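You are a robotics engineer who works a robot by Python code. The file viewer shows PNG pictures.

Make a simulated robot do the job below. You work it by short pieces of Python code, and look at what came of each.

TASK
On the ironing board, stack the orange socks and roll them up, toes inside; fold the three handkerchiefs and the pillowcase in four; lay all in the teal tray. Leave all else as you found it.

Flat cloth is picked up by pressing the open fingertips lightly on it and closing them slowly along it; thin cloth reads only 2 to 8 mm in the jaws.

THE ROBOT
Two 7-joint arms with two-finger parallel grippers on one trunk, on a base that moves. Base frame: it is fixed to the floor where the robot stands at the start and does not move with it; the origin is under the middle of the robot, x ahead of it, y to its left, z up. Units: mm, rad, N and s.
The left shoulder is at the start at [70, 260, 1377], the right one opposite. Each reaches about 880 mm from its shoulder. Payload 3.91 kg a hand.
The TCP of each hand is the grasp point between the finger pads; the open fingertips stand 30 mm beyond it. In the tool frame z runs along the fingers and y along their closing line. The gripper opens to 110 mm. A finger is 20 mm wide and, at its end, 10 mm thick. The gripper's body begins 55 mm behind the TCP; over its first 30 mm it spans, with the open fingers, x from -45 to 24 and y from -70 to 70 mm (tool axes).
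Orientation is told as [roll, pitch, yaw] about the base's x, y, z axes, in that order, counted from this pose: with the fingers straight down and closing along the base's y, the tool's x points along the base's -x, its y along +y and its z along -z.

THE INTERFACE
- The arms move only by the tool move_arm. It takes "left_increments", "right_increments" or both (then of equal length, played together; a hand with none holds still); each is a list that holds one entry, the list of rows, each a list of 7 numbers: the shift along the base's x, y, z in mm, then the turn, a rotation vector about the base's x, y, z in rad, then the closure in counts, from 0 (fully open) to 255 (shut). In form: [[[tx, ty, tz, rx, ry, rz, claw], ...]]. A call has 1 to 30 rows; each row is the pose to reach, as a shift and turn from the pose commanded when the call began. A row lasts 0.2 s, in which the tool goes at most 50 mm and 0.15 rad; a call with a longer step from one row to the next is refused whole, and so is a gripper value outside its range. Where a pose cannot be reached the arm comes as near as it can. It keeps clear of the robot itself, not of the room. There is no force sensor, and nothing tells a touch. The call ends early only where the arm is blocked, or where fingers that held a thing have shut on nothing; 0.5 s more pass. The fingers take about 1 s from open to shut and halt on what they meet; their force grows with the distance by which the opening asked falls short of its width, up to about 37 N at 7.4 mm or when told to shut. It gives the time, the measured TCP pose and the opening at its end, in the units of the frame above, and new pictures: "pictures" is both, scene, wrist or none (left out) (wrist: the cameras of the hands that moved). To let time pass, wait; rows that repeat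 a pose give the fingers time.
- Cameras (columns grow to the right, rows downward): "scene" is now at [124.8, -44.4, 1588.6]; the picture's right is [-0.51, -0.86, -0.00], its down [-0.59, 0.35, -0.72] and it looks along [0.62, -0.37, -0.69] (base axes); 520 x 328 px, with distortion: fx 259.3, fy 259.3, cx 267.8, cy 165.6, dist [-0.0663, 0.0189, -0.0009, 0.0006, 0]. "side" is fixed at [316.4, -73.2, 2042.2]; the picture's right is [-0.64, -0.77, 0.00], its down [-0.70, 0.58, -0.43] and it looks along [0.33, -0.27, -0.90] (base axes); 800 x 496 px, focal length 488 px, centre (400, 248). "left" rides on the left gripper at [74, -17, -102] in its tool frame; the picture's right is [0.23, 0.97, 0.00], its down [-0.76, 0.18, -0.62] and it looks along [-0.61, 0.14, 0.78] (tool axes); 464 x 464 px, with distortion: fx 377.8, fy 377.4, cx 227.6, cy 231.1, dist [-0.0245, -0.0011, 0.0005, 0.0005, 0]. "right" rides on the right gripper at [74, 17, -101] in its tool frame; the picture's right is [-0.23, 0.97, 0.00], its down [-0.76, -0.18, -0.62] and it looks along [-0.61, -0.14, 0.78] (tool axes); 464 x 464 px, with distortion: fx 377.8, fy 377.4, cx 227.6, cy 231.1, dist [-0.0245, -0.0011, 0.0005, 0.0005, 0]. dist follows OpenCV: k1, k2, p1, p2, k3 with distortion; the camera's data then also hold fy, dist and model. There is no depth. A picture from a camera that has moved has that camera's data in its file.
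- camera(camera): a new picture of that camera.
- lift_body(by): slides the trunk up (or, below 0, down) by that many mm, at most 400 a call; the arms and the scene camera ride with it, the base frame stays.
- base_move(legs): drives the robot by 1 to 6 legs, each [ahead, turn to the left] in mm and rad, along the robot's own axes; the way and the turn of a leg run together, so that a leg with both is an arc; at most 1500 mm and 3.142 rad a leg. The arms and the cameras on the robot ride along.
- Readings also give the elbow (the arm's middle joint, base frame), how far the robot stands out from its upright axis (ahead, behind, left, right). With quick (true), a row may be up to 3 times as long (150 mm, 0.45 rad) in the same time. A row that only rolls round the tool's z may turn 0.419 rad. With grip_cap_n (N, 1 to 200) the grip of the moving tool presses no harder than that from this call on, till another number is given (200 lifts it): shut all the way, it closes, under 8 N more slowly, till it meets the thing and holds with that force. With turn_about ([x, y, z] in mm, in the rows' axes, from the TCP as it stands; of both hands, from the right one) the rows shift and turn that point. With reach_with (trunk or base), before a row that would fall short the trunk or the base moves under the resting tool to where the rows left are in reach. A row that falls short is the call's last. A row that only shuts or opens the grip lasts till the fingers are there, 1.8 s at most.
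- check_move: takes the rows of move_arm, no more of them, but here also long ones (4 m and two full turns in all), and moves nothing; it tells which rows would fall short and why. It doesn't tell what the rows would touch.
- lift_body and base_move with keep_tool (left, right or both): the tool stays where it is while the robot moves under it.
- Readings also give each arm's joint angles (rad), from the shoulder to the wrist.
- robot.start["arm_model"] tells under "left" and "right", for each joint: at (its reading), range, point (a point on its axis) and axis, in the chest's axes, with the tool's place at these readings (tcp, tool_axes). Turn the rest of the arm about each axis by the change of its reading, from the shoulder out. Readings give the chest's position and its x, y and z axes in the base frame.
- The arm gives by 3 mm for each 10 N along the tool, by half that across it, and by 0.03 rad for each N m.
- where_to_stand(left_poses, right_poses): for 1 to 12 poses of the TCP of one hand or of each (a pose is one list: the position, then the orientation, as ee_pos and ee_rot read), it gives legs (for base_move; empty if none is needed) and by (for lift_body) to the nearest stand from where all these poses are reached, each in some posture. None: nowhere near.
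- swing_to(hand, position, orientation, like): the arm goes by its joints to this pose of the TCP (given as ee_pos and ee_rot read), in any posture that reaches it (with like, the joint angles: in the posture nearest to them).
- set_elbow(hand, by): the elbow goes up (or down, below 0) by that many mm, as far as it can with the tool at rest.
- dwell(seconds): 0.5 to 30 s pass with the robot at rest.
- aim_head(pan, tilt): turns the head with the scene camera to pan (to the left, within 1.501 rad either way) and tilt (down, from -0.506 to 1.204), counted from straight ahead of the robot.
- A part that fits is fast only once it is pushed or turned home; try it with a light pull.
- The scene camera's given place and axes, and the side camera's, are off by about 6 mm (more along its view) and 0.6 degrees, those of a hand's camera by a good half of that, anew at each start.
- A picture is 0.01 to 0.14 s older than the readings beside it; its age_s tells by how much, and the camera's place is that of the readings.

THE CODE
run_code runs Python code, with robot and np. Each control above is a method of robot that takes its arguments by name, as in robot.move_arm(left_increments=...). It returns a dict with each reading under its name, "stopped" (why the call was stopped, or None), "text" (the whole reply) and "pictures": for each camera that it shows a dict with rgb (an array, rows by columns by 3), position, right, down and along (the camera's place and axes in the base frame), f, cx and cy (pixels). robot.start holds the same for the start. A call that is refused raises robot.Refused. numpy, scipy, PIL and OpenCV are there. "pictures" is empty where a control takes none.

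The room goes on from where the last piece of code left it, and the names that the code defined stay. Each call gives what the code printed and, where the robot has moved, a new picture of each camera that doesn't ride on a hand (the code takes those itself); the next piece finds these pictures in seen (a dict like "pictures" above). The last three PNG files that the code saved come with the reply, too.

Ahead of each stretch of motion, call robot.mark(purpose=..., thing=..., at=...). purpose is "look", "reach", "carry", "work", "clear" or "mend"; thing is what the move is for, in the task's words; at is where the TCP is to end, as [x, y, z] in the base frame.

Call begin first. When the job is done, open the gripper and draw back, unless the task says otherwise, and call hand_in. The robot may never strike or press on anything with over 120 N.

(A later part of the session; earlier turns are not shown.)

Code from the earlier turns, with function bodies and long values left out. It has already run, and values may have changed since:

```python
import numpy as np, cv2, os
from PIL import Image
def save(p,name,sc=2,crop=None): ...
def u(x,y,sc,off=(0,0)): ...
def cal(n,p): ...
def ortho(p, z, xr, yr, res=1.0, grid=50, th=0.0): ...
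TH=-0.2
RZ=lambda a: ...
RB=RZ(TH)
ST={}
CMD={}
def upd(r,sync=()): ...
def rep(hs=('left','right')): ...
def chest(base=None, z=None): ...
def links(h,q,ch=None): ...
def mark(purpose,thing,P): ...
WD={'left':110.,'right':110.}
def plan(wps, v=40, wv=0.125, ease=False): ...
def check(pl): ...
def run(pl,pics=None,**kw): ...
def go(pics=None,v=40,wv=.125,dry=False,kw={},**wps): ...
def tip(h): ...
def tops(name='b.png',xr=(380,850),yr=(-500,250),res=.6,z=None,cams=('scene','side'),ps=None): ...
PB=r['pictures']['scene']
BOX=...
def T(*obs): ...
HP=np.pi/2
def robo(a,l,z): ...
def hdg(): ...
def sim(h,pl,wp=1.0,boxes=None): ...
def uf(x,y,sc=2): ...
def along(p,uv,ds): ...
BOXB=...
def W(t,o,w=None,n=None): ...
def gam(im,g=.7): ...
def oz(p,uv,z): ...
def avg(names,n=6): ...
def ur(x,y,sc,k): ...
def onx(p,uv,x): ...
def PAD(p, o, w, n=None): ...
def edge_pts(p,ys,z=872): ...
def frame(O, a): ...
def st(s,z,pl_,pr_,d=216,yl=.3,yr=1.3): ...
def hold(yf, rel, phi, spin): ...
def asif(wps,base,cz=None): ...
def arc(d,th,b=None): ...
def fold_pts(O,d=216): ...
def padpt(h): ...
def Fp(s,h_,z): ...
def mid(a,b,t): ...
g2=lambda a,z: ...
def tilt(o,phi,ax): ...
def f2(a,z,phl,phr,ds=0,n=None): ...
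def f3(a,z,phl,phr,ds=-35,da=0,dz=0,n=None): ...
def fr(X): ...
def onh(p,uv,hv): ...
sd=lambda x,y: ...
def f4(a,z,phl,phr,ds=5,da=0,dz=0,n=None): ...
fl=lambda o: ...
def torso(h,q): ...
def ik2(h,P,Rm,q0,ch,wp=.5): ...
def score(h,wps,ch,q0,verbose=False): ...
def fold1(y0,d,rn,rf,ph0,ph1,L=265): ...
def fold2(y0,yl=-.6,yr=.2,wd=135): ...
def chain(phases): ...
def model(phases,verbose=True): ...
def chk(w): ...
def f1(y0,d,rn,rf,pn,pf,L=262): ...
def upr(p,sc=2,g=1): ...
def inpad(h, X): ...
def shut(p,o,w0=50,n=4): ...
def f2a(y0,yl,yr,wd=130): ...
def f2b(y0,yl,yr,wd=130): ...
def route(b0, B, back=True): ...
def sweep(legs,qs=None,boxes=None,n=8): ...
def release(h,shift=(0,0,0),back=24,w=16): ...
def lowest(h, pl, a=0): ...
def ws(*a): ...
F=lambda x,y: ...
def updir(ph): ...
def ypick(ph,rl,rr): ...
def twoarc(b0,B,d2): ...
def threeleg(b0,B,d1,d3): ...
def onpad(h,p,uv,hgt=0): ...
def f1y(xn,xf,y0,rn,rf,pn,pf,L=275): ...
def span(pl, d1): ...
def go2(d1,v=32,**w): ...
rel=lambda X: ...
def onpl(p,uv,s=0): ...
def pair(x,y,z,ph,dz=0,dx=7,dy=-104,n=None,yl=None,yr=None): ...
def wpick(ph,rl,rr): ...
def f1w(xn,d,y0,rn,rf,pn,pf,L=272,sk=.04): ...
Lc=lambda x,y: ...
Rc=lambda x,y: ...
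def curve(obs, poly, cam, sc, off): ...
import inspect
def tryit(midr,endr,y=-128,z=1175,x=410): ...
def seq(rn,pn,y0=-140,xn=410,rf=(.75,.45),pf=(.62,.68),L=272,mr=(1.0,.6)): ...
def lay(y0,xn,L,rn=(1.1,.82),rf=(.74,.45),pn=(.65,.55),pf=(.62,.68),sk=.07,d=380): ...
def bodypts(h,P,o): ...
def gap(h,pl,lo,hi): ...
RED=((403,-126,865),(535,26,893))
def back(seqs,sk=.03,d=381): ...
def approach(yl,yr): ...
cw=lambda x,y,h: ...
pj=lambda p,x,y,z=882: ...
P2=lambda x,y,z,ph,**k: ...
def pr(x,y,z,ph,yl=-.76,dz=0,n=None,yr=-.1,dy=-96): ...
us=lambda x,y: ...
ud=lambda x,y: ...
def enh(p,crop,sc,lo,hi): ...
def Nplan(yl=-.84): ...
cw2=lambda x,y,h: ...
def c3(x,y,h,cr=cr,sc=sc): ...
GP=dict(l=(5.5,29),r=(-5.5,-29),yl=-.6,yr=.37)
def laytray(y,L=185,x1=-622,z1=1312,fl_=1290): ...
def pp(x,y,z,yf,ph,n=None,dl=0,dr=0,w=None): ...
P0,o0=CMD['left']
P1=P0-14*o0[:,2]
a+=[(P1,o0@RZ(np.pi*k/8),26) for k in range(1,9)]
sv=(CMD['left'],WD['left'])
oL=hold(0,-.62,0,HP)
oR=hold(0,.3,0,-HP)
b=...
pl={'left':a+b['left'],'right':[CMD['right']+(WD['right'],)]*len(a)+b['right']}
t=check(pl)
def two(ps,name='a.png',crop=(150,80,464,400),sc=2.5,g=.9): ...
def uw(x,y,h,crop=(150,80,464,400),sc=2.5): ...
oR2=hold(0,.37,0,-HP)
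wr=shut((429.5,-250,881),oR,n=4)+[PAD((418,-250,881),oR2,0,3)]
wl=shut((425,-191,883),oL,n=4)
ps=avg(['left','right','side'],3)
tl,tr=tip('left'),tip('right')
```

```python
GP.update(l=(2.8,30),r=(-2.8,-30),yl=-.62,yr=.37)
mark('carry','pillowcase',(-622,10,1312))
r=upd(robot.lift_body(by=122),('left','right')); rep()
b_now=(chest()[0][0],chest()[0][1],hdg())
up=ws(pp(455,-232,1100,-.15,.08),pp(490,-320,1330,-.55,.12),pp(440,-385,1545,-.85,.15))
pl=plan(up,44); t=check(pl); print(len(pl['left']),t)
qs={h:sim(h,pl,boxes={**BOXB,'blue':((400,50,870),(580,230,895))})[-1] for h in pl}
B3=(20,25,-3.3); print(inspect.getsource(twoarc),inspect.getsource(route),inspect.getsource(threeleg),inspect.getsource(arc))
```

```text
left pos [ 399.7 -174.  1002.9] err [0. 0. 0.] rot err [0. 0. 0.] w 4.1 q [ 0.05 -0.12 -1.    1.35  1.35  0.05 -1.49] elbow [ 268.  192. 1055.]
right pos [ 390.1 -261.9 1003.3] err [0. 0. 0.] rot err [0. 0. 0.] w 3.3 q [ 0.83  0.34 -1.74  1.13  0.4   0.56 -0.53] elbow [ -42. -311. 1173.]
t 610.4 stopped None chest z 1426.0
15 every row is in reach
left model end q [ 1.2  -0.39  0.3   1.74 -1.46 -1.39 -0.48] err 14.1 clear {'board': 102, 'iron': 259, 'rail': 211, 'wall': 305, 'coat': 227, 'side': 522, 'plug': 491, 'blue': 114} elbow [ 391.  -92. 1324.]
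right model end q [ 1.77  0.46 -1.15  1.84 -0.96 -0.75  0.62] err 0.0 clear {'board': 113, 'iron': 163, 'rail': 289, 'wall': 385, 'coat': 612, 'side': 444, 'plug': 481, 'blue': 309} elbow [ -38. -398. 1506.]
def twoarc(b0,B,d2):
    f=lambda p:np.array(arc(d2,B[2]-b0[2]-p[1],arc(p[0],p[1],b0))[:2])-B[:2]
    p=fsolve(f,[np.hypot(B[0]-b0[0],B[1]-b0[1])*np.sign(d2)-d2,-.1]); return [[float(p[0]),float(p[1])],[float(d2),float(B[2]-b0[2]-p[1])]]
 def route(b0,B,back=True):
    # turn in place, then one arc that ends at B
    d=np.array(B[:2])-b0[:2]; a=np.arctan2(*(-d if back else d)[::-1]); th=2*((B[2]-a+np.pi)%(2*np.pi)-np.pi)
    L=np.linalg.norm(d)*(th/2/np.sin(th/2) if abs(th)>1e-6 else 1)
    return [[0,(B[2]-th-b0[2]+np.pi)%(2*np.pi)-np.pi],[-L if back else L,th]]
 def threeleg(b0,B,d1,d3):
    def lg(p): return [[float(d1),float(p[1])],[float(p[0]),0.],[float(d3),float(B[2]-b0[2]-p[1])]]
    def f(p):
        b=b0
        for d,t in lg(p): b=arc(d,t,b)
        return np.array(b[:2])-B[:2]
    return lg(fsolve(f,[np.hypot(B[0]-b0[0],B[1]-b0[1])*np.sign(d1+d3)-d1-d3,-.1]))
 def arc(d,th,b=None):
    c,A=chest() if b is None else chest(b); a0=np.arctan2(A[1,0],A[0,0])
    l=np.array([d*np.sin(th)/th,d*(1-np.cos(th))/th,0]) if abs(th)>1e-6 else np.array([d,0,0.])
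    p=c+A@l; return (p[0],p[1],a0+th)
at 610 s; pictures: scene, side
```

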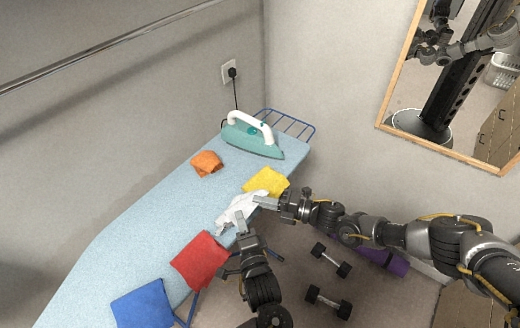

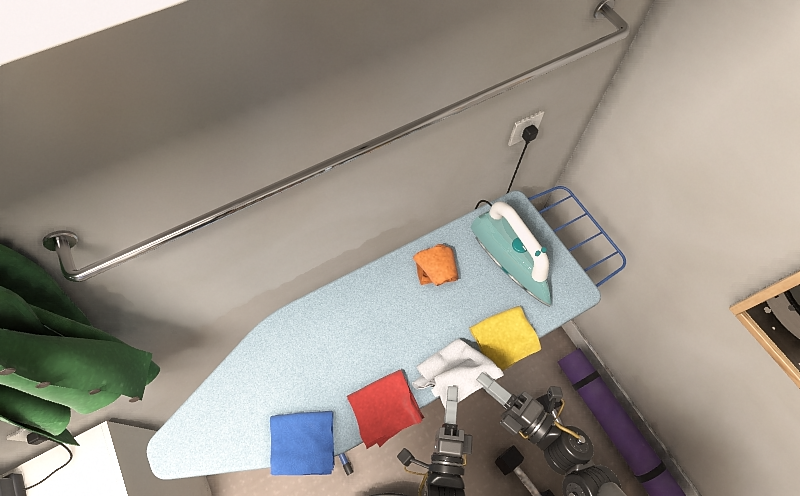

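```python
go(v=44,**up)
ps=avg(['left','right','side','scene'],3); two(ps,'c.png',(0,0,464,464),1.6)
d=np.array(B3[:2])-chest()[0][:2]; a=np.arctan2(d[1],d[0]); th=2*(a-hdg()); L=np.linalg.norm(d)*(th/2/np.sin(th/2))
legs=[[float(L),float(th)],[0,float(B3[2]-hdg()-th)]]; print(legs); sweep(legs)
```

```text
left pos [ 458.6 -337.  1549.1] err [-2.9  0.6  0.9] rot err [0.001 0.002 0.003] w 4.1 q [ 1.35  0.1  -0.35  1.78 -1.41 -1.02  0.25] elbow [ 546.  -25. 1372.]
right pos [ 386.5 -388.7 1551.1] err [-2.7  0.4  1.5] rot err [-0.003  0.001  0.001] w 3.3 q [ 1.86  0.49 -1.29  1.86 -0.89 -0.72  0.69] elbow [ -52. -395. 1534.]
t 616.0 stopped None chest z 1426.1
[[168.46269620103388, -1.6781801705435075], [0, -0.6648198294564924]]
end [20.  25.  -3.3] {'shelf': (49, 'left'), 'tray': (31, 'left'), 'dehum': (357, 'right'), 'board': (433, 'left'), 'iron': (330, 'left'), 'rail': (208, 'left'), 'wall': (304, 'left'), 'coat': (281, 'left'), 'side': (326, 'left'), 'plug': (542, 'left')}
at 617 s; pictures: scene, side, c.png
```

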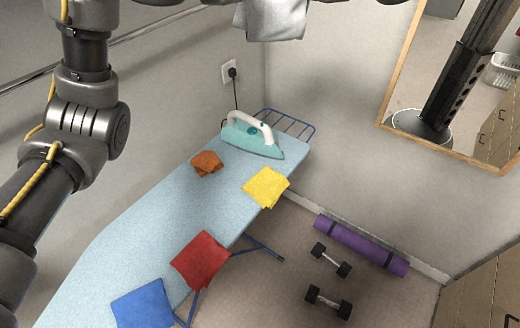

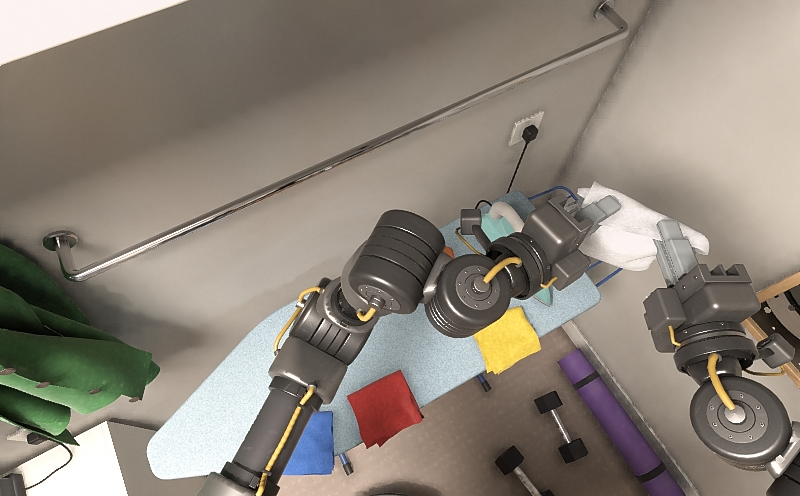

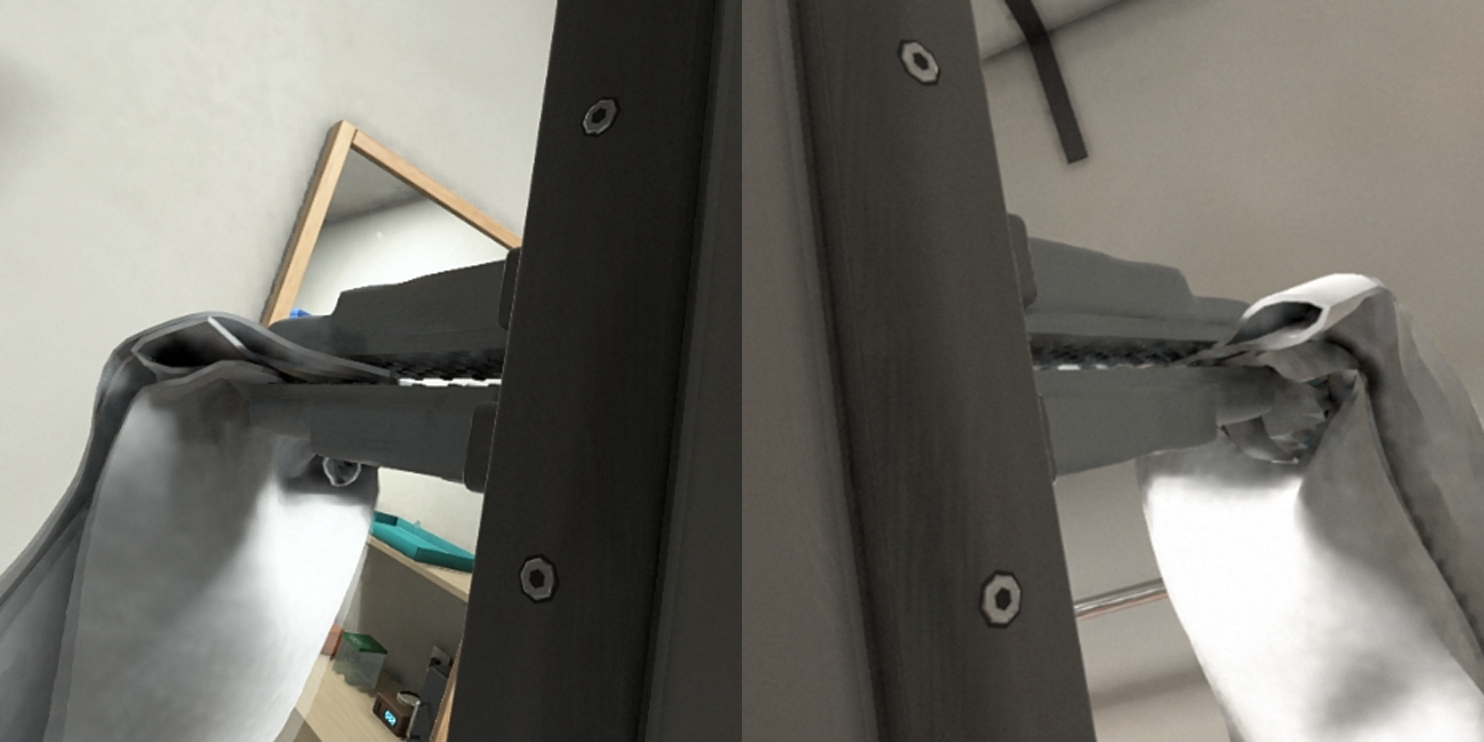

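```python
print({k:v for k,v in ST.items() if 'head' in k or 'pan' in k})
mark('look','pillowcase',CMD['left'][0])
r=upd(robot.aim_head(pan=0.0,tilt=0.5))
ps=avg(['left','right','side','scene'],8)
save(ps['scene'],'a.png',5,(170,50,350,230))
two(ps,'c.png',(240,140,464,340),4,g=.7)
```

```text
{'robot x, y, heading': [86.2, 156.6, -1.157], 'head pan, tilt': [0.002, 0.852]}
at 618 s; pictures: scene, side, a.png, c.png
```

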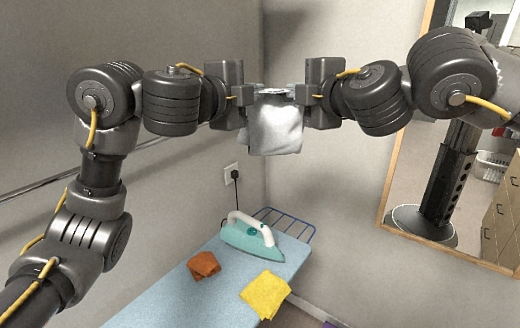

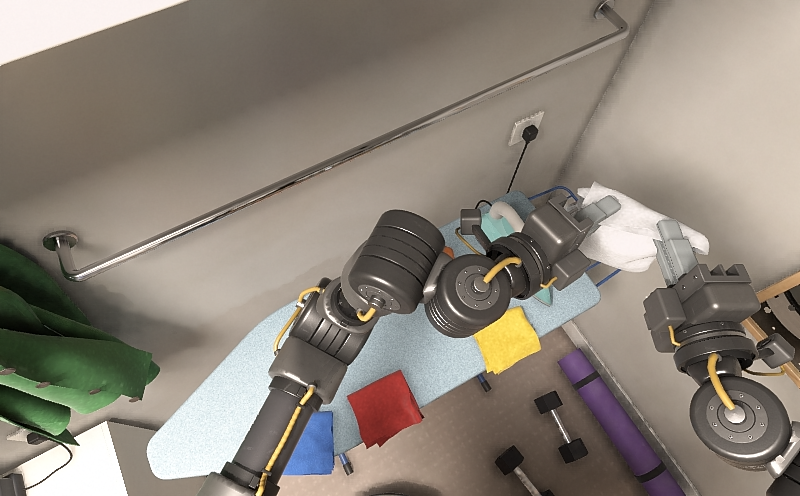

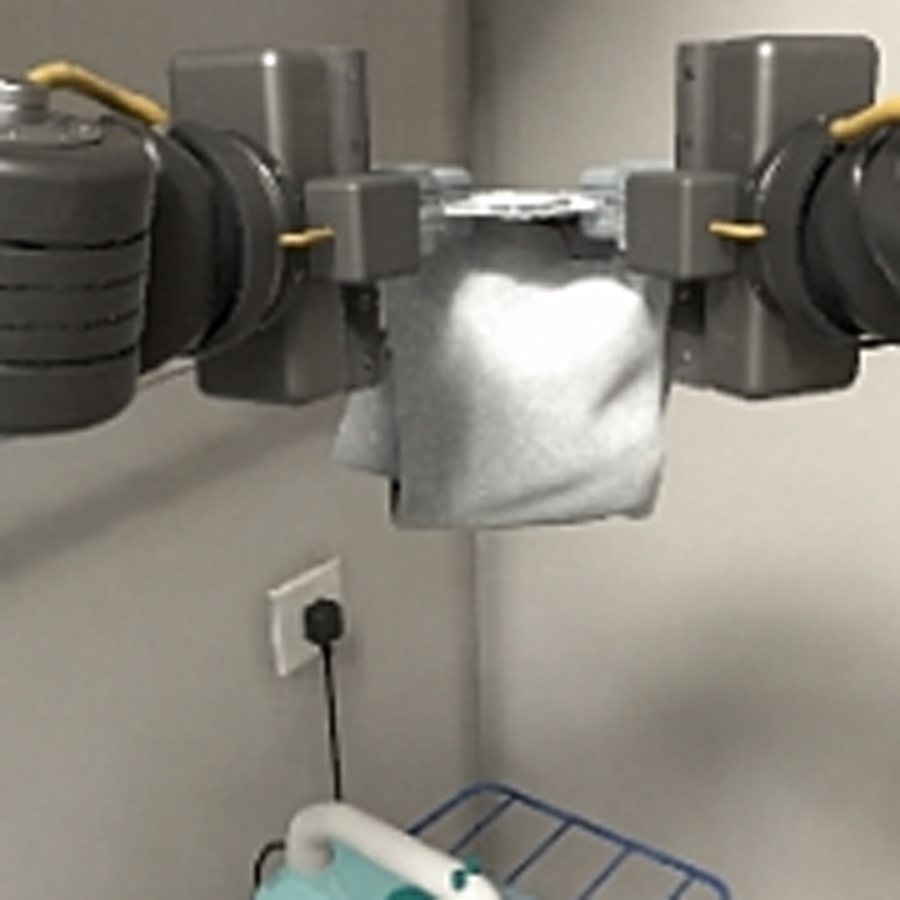

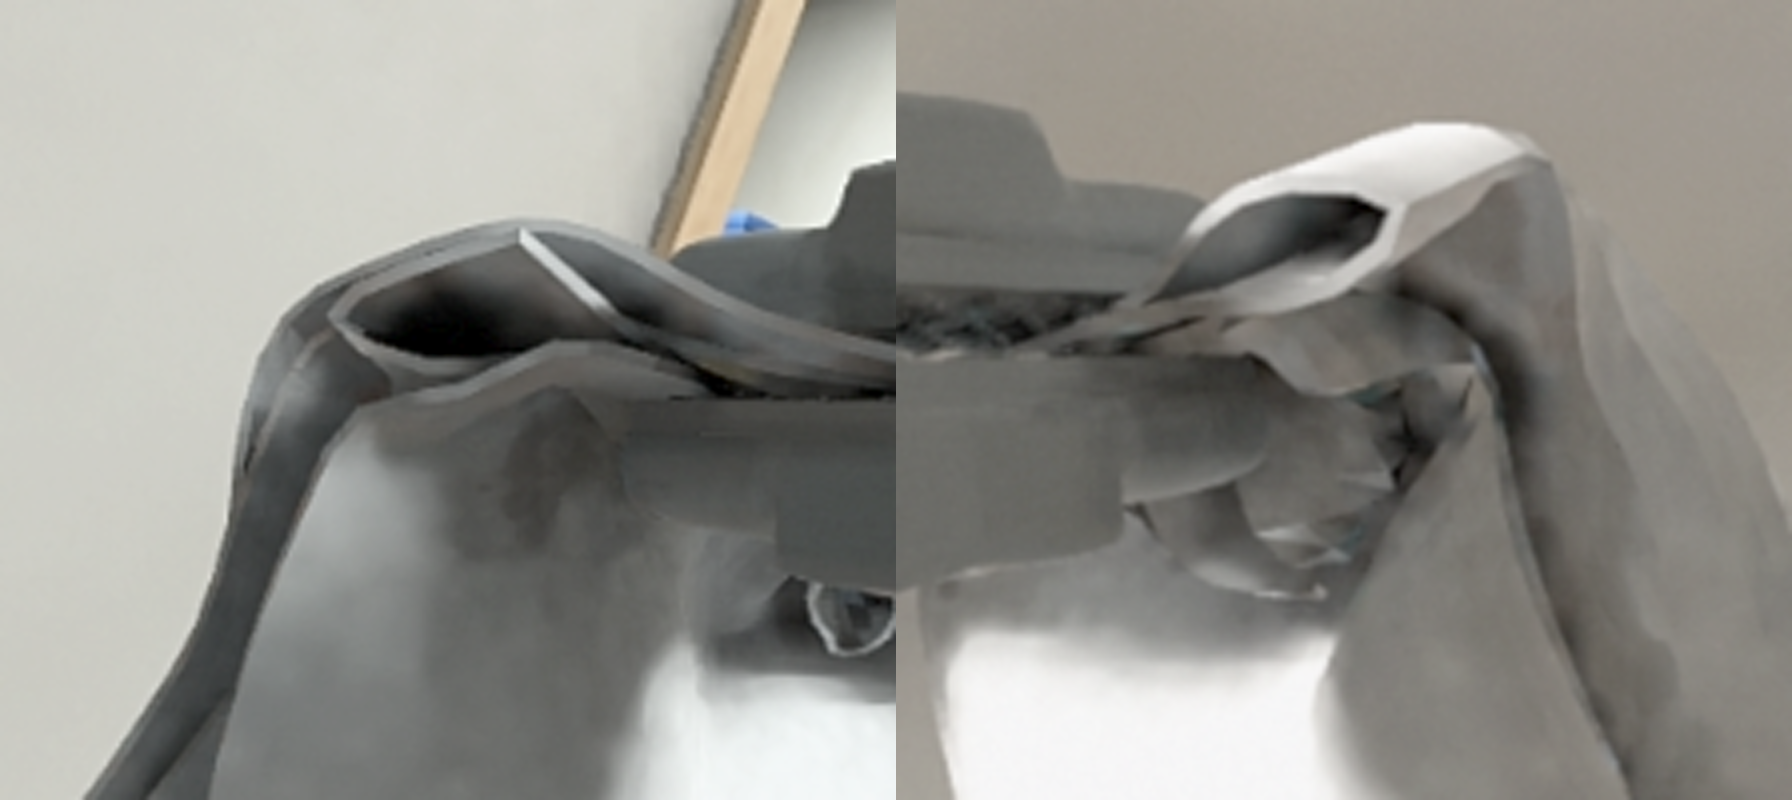

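```python
im=np.rot90(ps['left']['rgb'],1)
Image.fromarray(cv2.resize(np.ascontiguousarray(im[60:464,150:340]),None,fx=3.2,fy=3.2,interpolation=cv2.INTER_CUBIC)).save('c.png')
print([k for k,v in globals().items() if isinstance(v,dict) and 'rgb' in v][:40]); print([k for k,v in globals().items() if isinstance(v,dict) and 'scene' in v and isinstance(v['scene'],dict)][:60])
import os; print([f for f in os.listdir('.') if f.endswith('.png')])
```

```text
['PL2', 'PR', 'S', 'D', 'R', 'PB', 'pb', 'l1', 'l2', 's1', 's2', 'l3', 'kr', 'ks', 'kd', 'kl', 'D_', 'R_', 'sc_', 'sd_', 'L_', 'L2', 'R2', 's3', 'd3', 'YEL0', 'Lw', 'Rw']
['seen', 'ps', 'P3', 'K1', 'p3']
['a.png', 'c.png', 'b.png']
at 618 s; pictures: c.png
```

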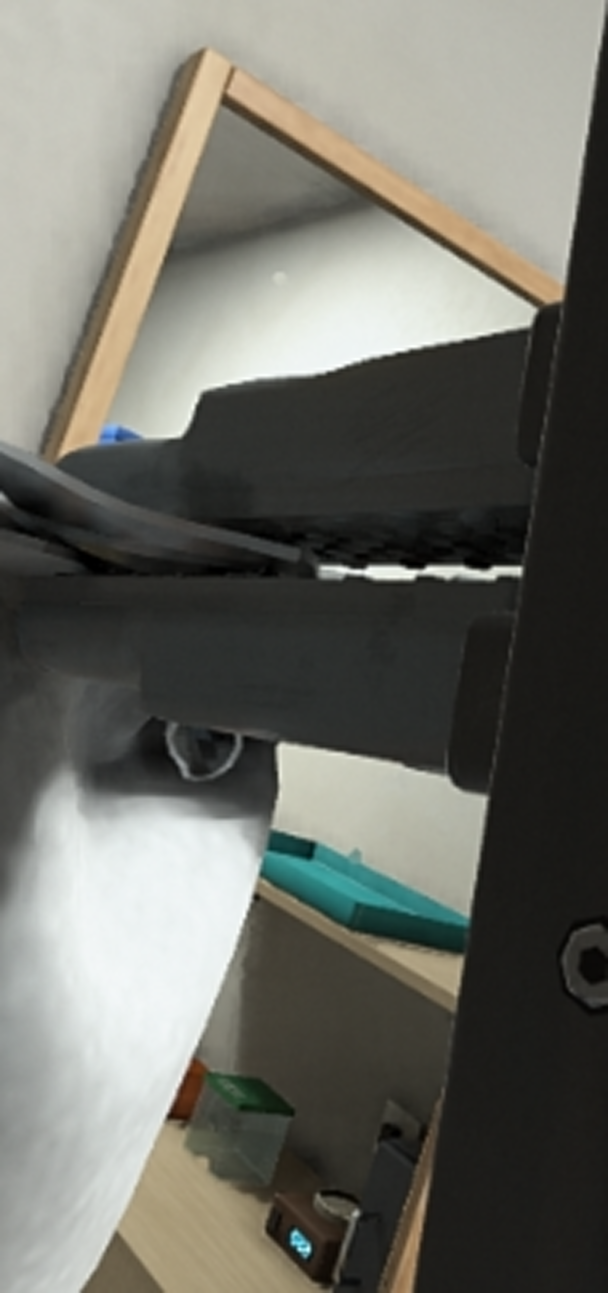

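```python
for k in ('PL2','PR','PB','pb'): print(k,(RB.T@np.array(globals()[k]['position'])).round(),(RB.T@np.array(globals()[k]['along'])).round(2))
Image.fromarray(np.vstack([cv2.resize(globals()[k]['rgb'],(1040,656),interpolation=cv2.INTER_CUBIC) for k in ('PB','PR')])).save('a.png')
```

```text
PL2 [  38.   96. 1590.] [-0.09  0.73 -0.68]
PR [  74.  -80. 1603.] [ 0.22 -0.79 -0.56]
PB [  -6.   71. 1635.] [-0.74  0.15 -0.66]
pb [  -9.   72. 1633.] [-0.74  0.13 -0.66]
at 618 s; pictures: a.png
```

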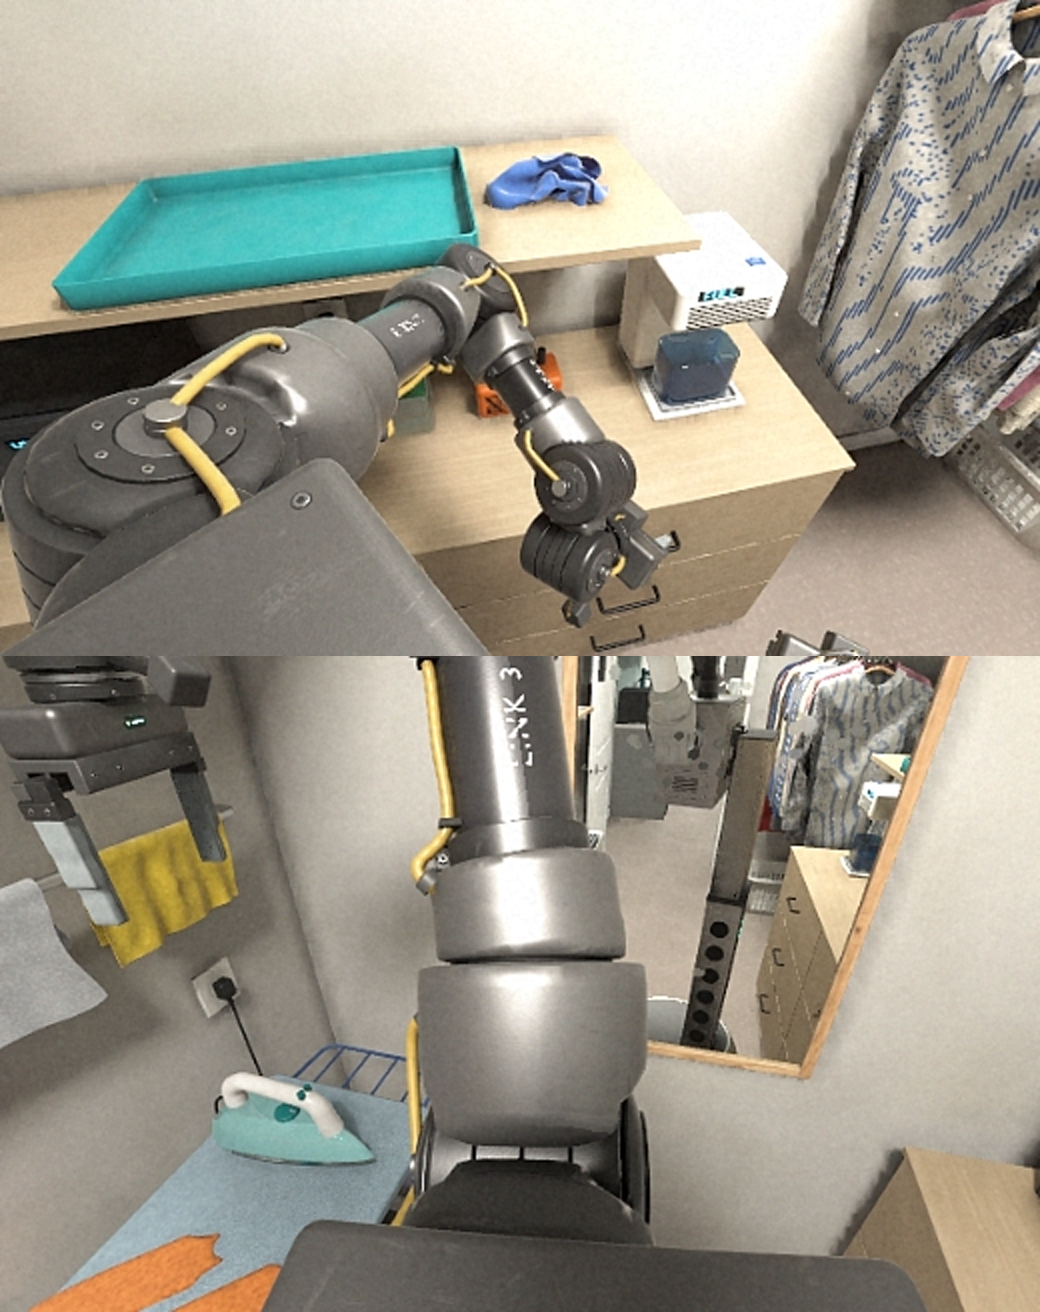

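```python
B3=(40,25,-3.27)
def arcturn(B):
    d=np.array(B[:2])-chest()[0][:2]; a=np.arctan2(d[1],d[0]); th=2*((a-hdg()+np.pi)%(2*np.pi)-np.pi); L=np.linalg.norm(d)*(th/2/np.sin(th/2))
    return [[float(L),float(th)],[0,float(B[2]-hdg()-th)]]
legs=arcturn(B3); print(legs); sweep(legs)
mark('carry','pillowcase',(-622,10,1312))
r=upd(robot.base_move(legs=legs),('left','right')); rep(); print(chest()[0].round(),hdg(),tip('left').round(),tip('right').round())
ps=avg(['scene'],6); save(ps['scene'],'a.png',3)
```

```text
[[159.0837275909626, -1.4107298979788032], [0, -0.9022701020211965]]
end [40.   25.   -3.27] {'shelf': (66, 'left'), 'tray': (54, 'left'), 'dehum': (363, 'right'), 'board': (433, 'left'), 'iron': (330, 'left'), 'rail': (199, 'left'), 'wall': (295, 'left'), 'coat': (278, 'left'), 'side': (317, 'left'), 'plug': (535, 'left')}
left pos [-607.4   84.8 1549. ] err [0. 0. 0.] rot err [0. 0. 0.] w 4.1 q [ 1.35  0.1  -0.35  1.79 -1.4  -1.02  0.25] elbow [-443. -195. 1371.]
right pos [-595.4  172.2 1551.4] err [0. 0. 0.] rot err [0. 0. 0.] w 3.3 q [ 1.86  0.49 -1.29  1.86 -0.89 -0.72  0.69] elbow [-298.  493. 1533.]
t 624.7 stopped None chest z 1426.1
[  40.   28. 1426.] 2.994 [-631.  103. 1545.] [-623.  163. 1547.]
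at 625 s; pictures: scene, side, a.png
```

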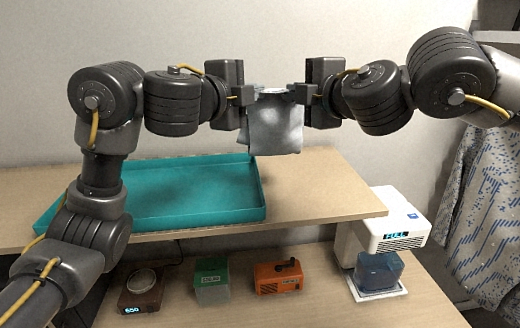

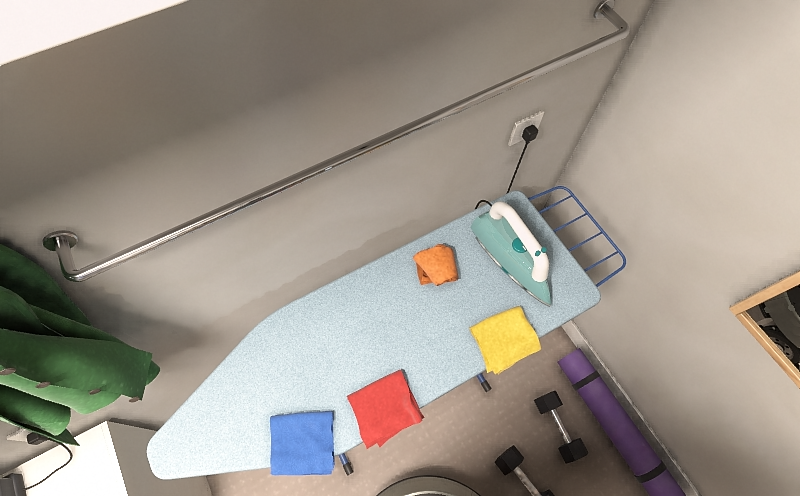

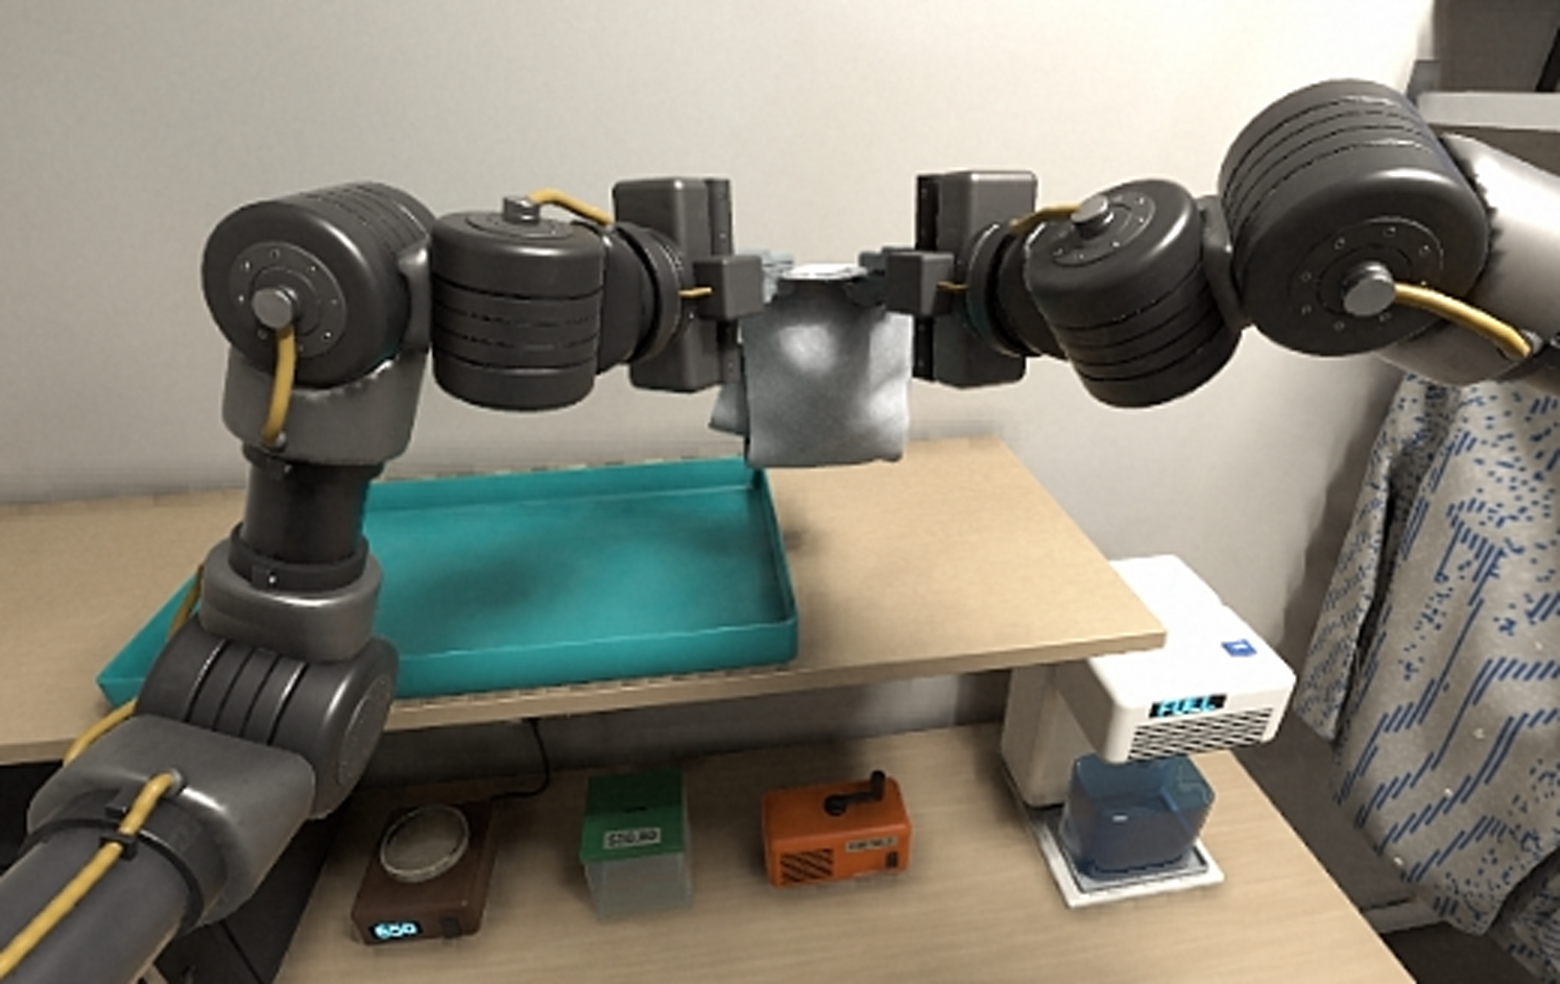

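```python
S=cal('scene',ps['scene'])
u3=lambda x,y:u(x,y,3); u2=lambda x,y:u(x,y,2)
for n,a,b in (('near right top',(797,621),(478,235)),('far right top',(763,459),(460,147)),('near left top',(97,684),(54,285)),('shelf corner',(1164,632),(699,240)),('far right floor',(752,487),(455,167))):
    print(n,T((S,u3(*a)),(PB,u2(*b))),oz(S,u3(*a),1322).round(),oz(S,u3(*a),1287).round())
print('bottom near right',oz(S,u3(795,658),1283).round(),'floor near right',oz(S,u3(783,622),1287).round())
print('cloth',[onx(S,u3(*p),-635).round() for p in ((750,465),(902,460),(712,428),(910,330),(742,330))])
Image.fromarray(np.hstack([ortho(S,z,(-950,-480),(-420,220),.8,50,TH) for z in (1322,1287)])).save('b.png')
```

```text
near right top (array([-588.1,  107.5, 1289.5]), [4.9, 4.9]) [-545.   98. 1322.] [-590.  103. 1287.]
far right top (array([-854.9,  106.4, 1301.4]), [7.0, 7.0]) [-809.   96. 1322.] [-881.  101. 1287.]
near left top (array([-526.7, -353.6, 1327.2]), [5.7, 5.7]) [-537. -369. 1322.] [-581. -412. 1287.]
shelf corner (array([-578.1,  416.7, 1250.7]), [4.3, 4.3]) [-494.  348. 1322.] [-534.  379. 1287.]
far right floor (array([-861.7,   94.4, 1264.8]), [7.6, 7.6]) [-751.   81. 1322.] [-817.   85. 1287.]
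bottom near right [-551.   97. 1283.] floor near right [-590.   92. 1287.]
cloth [array([-635.,   74., 1402.]), array([-635.,  192., 1398.]), array([-635.,   48., 1434.]), array([-635.,  192., 1500.]), array([-635.,   73., 1506.])]
at 625 s; pictures: b.png
```

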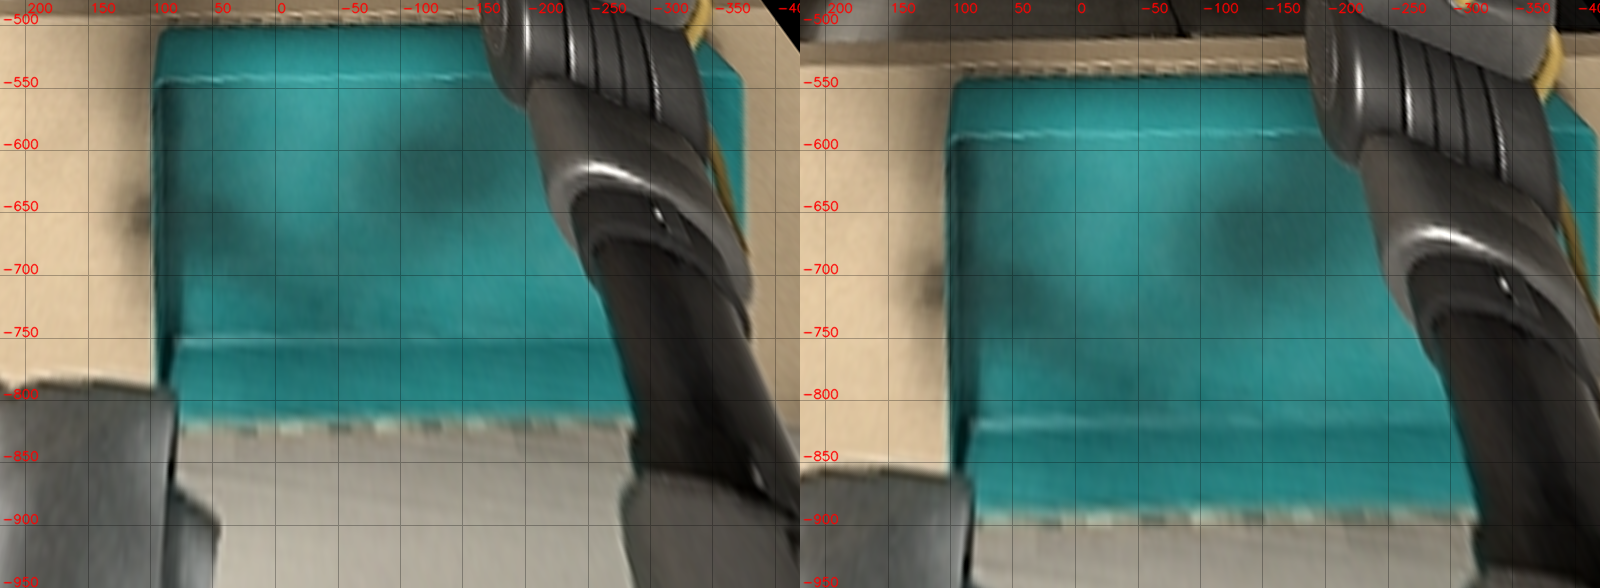

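```python
pw=avg(['left','right'],4); two(pw,'c.png',(0,0,464,464),2)
print([oz(S,u3(*p),1283).round() for p in ((1000,437),(905,441),(0,507),(1164,632),(0,745))])
```

```text
[array([-908.,  384., 1283.]), array([-913.,  270., 1283.]), array([-896., -712., 1283.]), array([-539.,  382., 1283.]), array([-529., -443., 1283.])]
at 625 s; pictures: c.png
```

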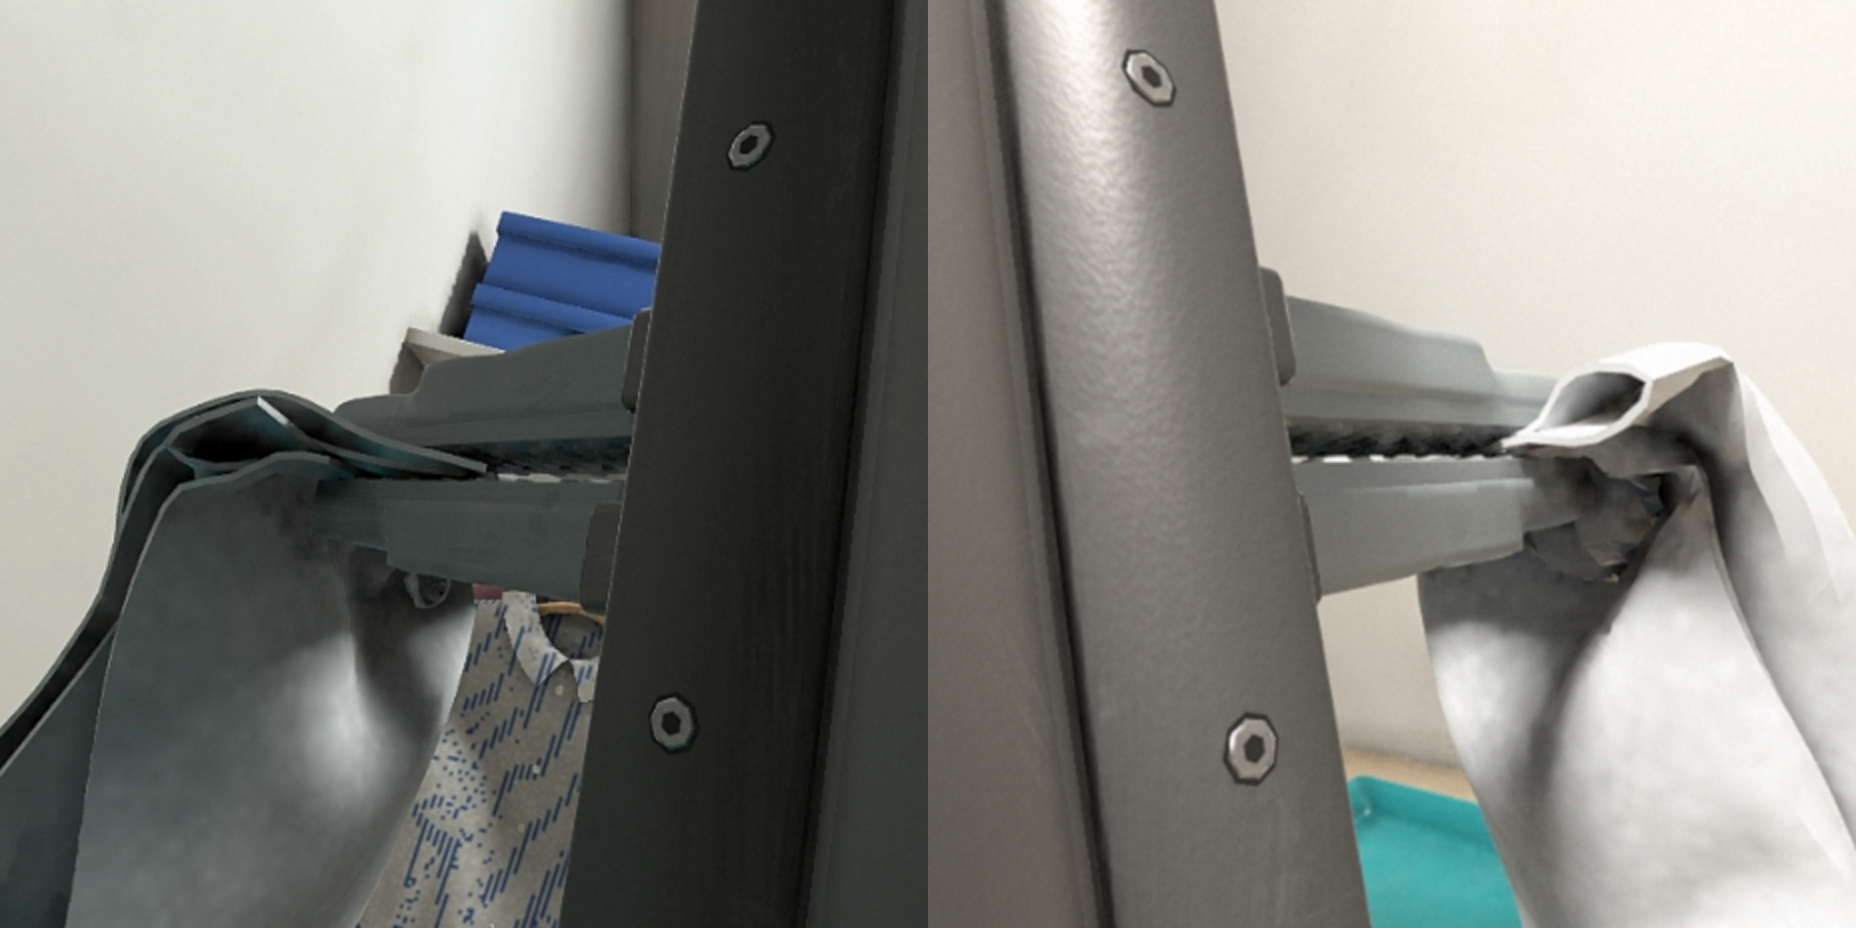

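```python
Rw=cal('right',pw['right']); c2=lambda x,y,h:uw(x,y,h,(0,0,464,464),2)
print('rim',T((Rw,c2(1358,777,'right')),(PB,u2(143,178))),'floor',T((Rw,c2(1368,818,'right')),(PB,u2(156,197))))
# far rim / floor lines seen from both present cameras
for z in (1310,1322,1334): print('rim z',z,[oz(Rw,c2(*p,'right'),z).round() for p in ((1375,776),(1470,801))],[oz(S,u3(*p),z).round() for p in ((375,482),(600,468),(740,459))])
for z in (1275,1287,1299): print('floor z',z,[oz(Rw,c2(*p,'right'),z).round() for p in ((1385,820),(1480,848))],[oz(S,u3(*p),z).round() for p in ((375,511),(600,496),(740,488))])
Image.fromarray(cv2.resize(np.ascontiguousarray(np.rot90(pw['right']['rgb'],-1)[370:464,200:310]),None,fx=8,fy=8,interpolation=cv2.INTER_CUBIC)).save('c.png'); save(ps['scene'],'a.png',8,(110,140,280,235))
```

```text
rim (array([-806.1, -358.4, 1323.6]), [3.5, 3.5]) floor (array([-800.4, -350.6, 1293. ]), [1.5, 1.5])
rim z 1310 [array([-836., -387., 1310.]), array([-837., -241., 1310.])] [array([-840., -293., 1310.]), array([-838.,  -68., 1310.]), array([-837.,   75., 1310.])]
rim z 1322 [array([-821., -354., 1322.]), array([-821., -216., 1322.])] [array([-815., -282., 1322.]), array([-813.,  -64., 1322.]), array([-812.,   74., 1322.])]
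rim z 1334 [array([-805., -321., 1334.]), array([-805., -190., 1334.])] [array([-790., -270., 1334.]), array([-788.,  -60., 1334.]), array([-788.,   73., 1334.])]
floor z 1275 [array([-827., -375., 1275.]), array([-832., -241., 1275.])] [array([-844., -304., 1275.]), array([-843.,  -74., 1275.]), array([-840.,   73., 1275.])]
floor z 1287 [array([-813., -347., 1287.]), array([-819., -219., 1287.])] [array([-821., -293., 1287.]), array([-820.,  -70., 1287.]), array([-817.,   72., 1287.])]
floor z 1299 [array([-800., -318., 1299.]), array([-805., -196., 1299.])] [array([-798., -282., 1299.]), array([-797.,  -66., 1299.]), array([-794.,   71., 1299.])]
at 625 s; pictures: c.png, a.png
```

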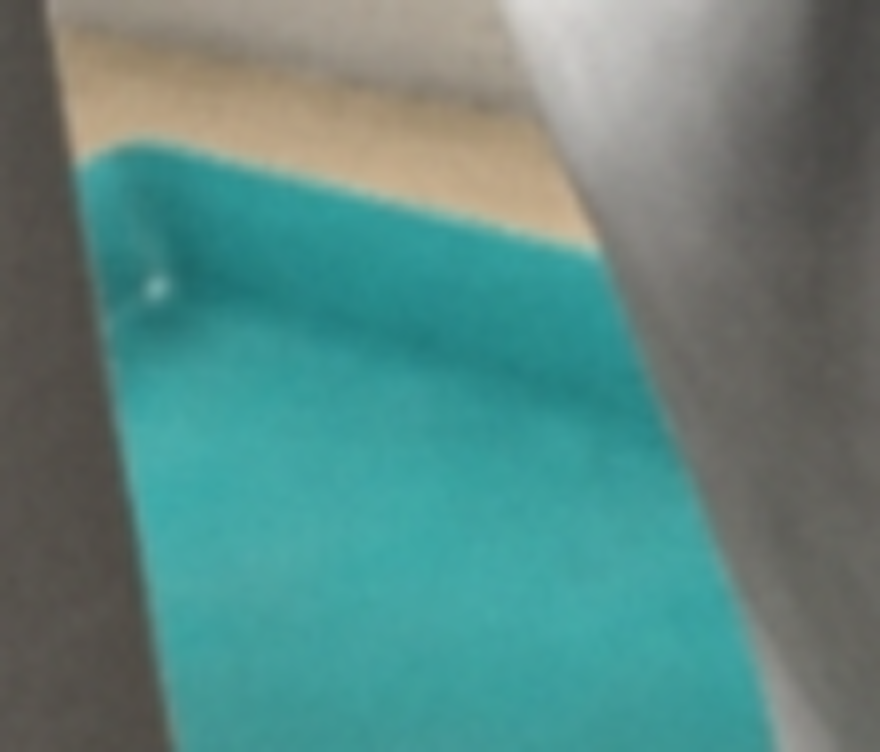

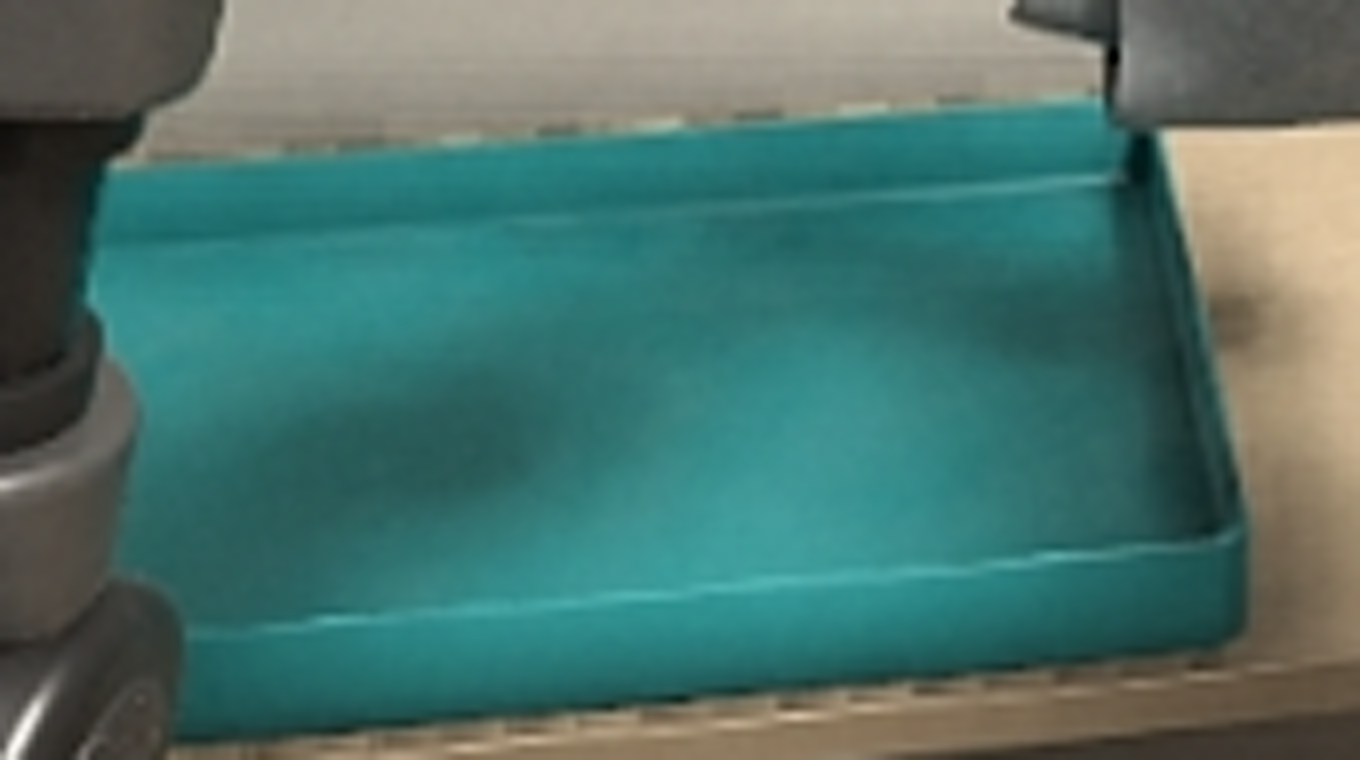

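```python
BOX['tray']=((-815,-372,1283),(-540,99,1322)); BOX['bwall']=((-1000,-900,0),(-905,900,2500))
PI=np.pi
w1=ws(pp(-730,45,1530,PI-.02,.3),pp(-788,3,1485,PI,.45))
w2=ws(pp(-784,3,1446,PI,.5),pp(-746,3,1405,PI,.62),pp(-692,3,1356,PI,.82),pp(-636,3,1314,PI,1.0))
pl=plan({h:w1[h]+w2[h] for h in w1},30); print(len(pl['left']),check(pl))
for h in pl:
    qs=sim(h,pl); print([links(h,q)[1].round().tolist() for q in qs[::3]]); print(gap(h,pl,(-549,-372,1283),(-540,99,1322))[-5:],gap(h,pl,(-815,88,1283),(-540,99,1322))[-5:])
```

```text
18 every row is in reach
left model end q [ 1.67  0.73 -1.4   1.74 -1.   -0.09  0.98] err 0.0 clear {'shelf': 4, 'tray': -10, 'dehum': 426, 'bwall': 95} elbow [-399. -400. 1463.]
[[-445.0, -252.0, 1400.0], [-434.0, -318.0, 1439.0], [-429.0, -332.0, 1457.0], [-427.0, -340.0, 1444.0], [-416.0, -369.0, 1440.0], [-406.0, -390.0, 1454.0]]
[76, 57, 38, 18, 0] [141, 138, 135, 133, 132]
right model end q [ 1.84  0.04 -1.59  1.27 -1.05 -0.06  1.02] err 0.0 clear {'shelf': 10, 'tray': -10, 'dehum': 310, 'bwall': 100} elbow [-355.  334. 1526.]
[[-309.0, 471.0, 1537.0], [-338.0, 400.0, 1542.0], [-353.0, 296.0, 1540.0], [-359.0, 278.0, 1519.0], [-362.0, 311.0, 1508.0], [-359.0, 326.0, 1516.0]]
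[76, 57, 39, 24, 16] [48, 39, 31, 23, 16]
at 625 s; pictures: scene, side
```

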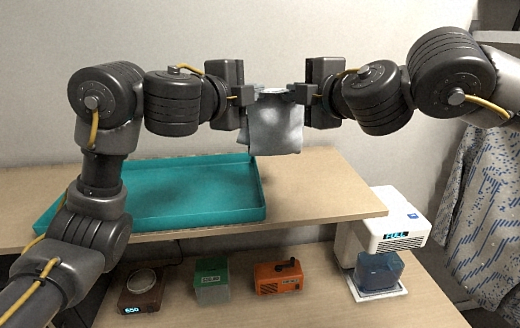

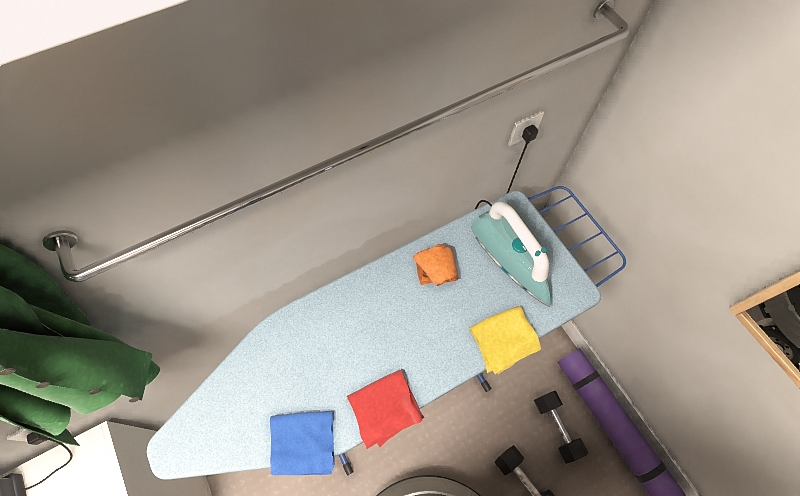

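```python
w2=ws(pp(-784,3,1446,PI,.52),pp(-746,3,1405,PI,.68),pp(-692,3,1357,PI,.92,dl=.04),pp(-637,3,1315,PI,1.16,dl=.08))
pl=plan({h:w1[h]+w2[h] for h in w1},30); t=check(pl); print(t,[gap(h,pl,(-549,-372,1283),(-540,99,1322))[-4:] for h in pl])
if t=='every row is in reach':
    go(v=34,**w1)
    ps=avg(['scene','left','right'],4); save(ps['scene'],'a.png',5,(100,60,340,260)); two(ps,'c.png',(0,0,464,464),1.6)
```

```text
every row is in reach [[65, 46, 29, 18], [66, 51, 39, 32]]
left pos [-770.8  -47.3 1493.2] err [-2.2 -2.8 -1.2] rot err [ 0.003 -0.001  0.002] w 4.1 q [ 1.46  0.37 -0.48  1.14 -1.14 -0.54 -0.07] elbow [-441. -291. 1413.]
right pos [-762.7   41.1 1497.6] err [-2.4 -2.7 -0.8] rot err [0.003 0.004 0.003] w 3.3 q [ 1.85 -0.13 -1.37  0.65 -0.75 -0.22  0.31] elbow [-356.  266. 1533.]
t 628.4 stopped None chest z 1425.6
at 629 s; pictures: scene, side, a.png, c.png
```

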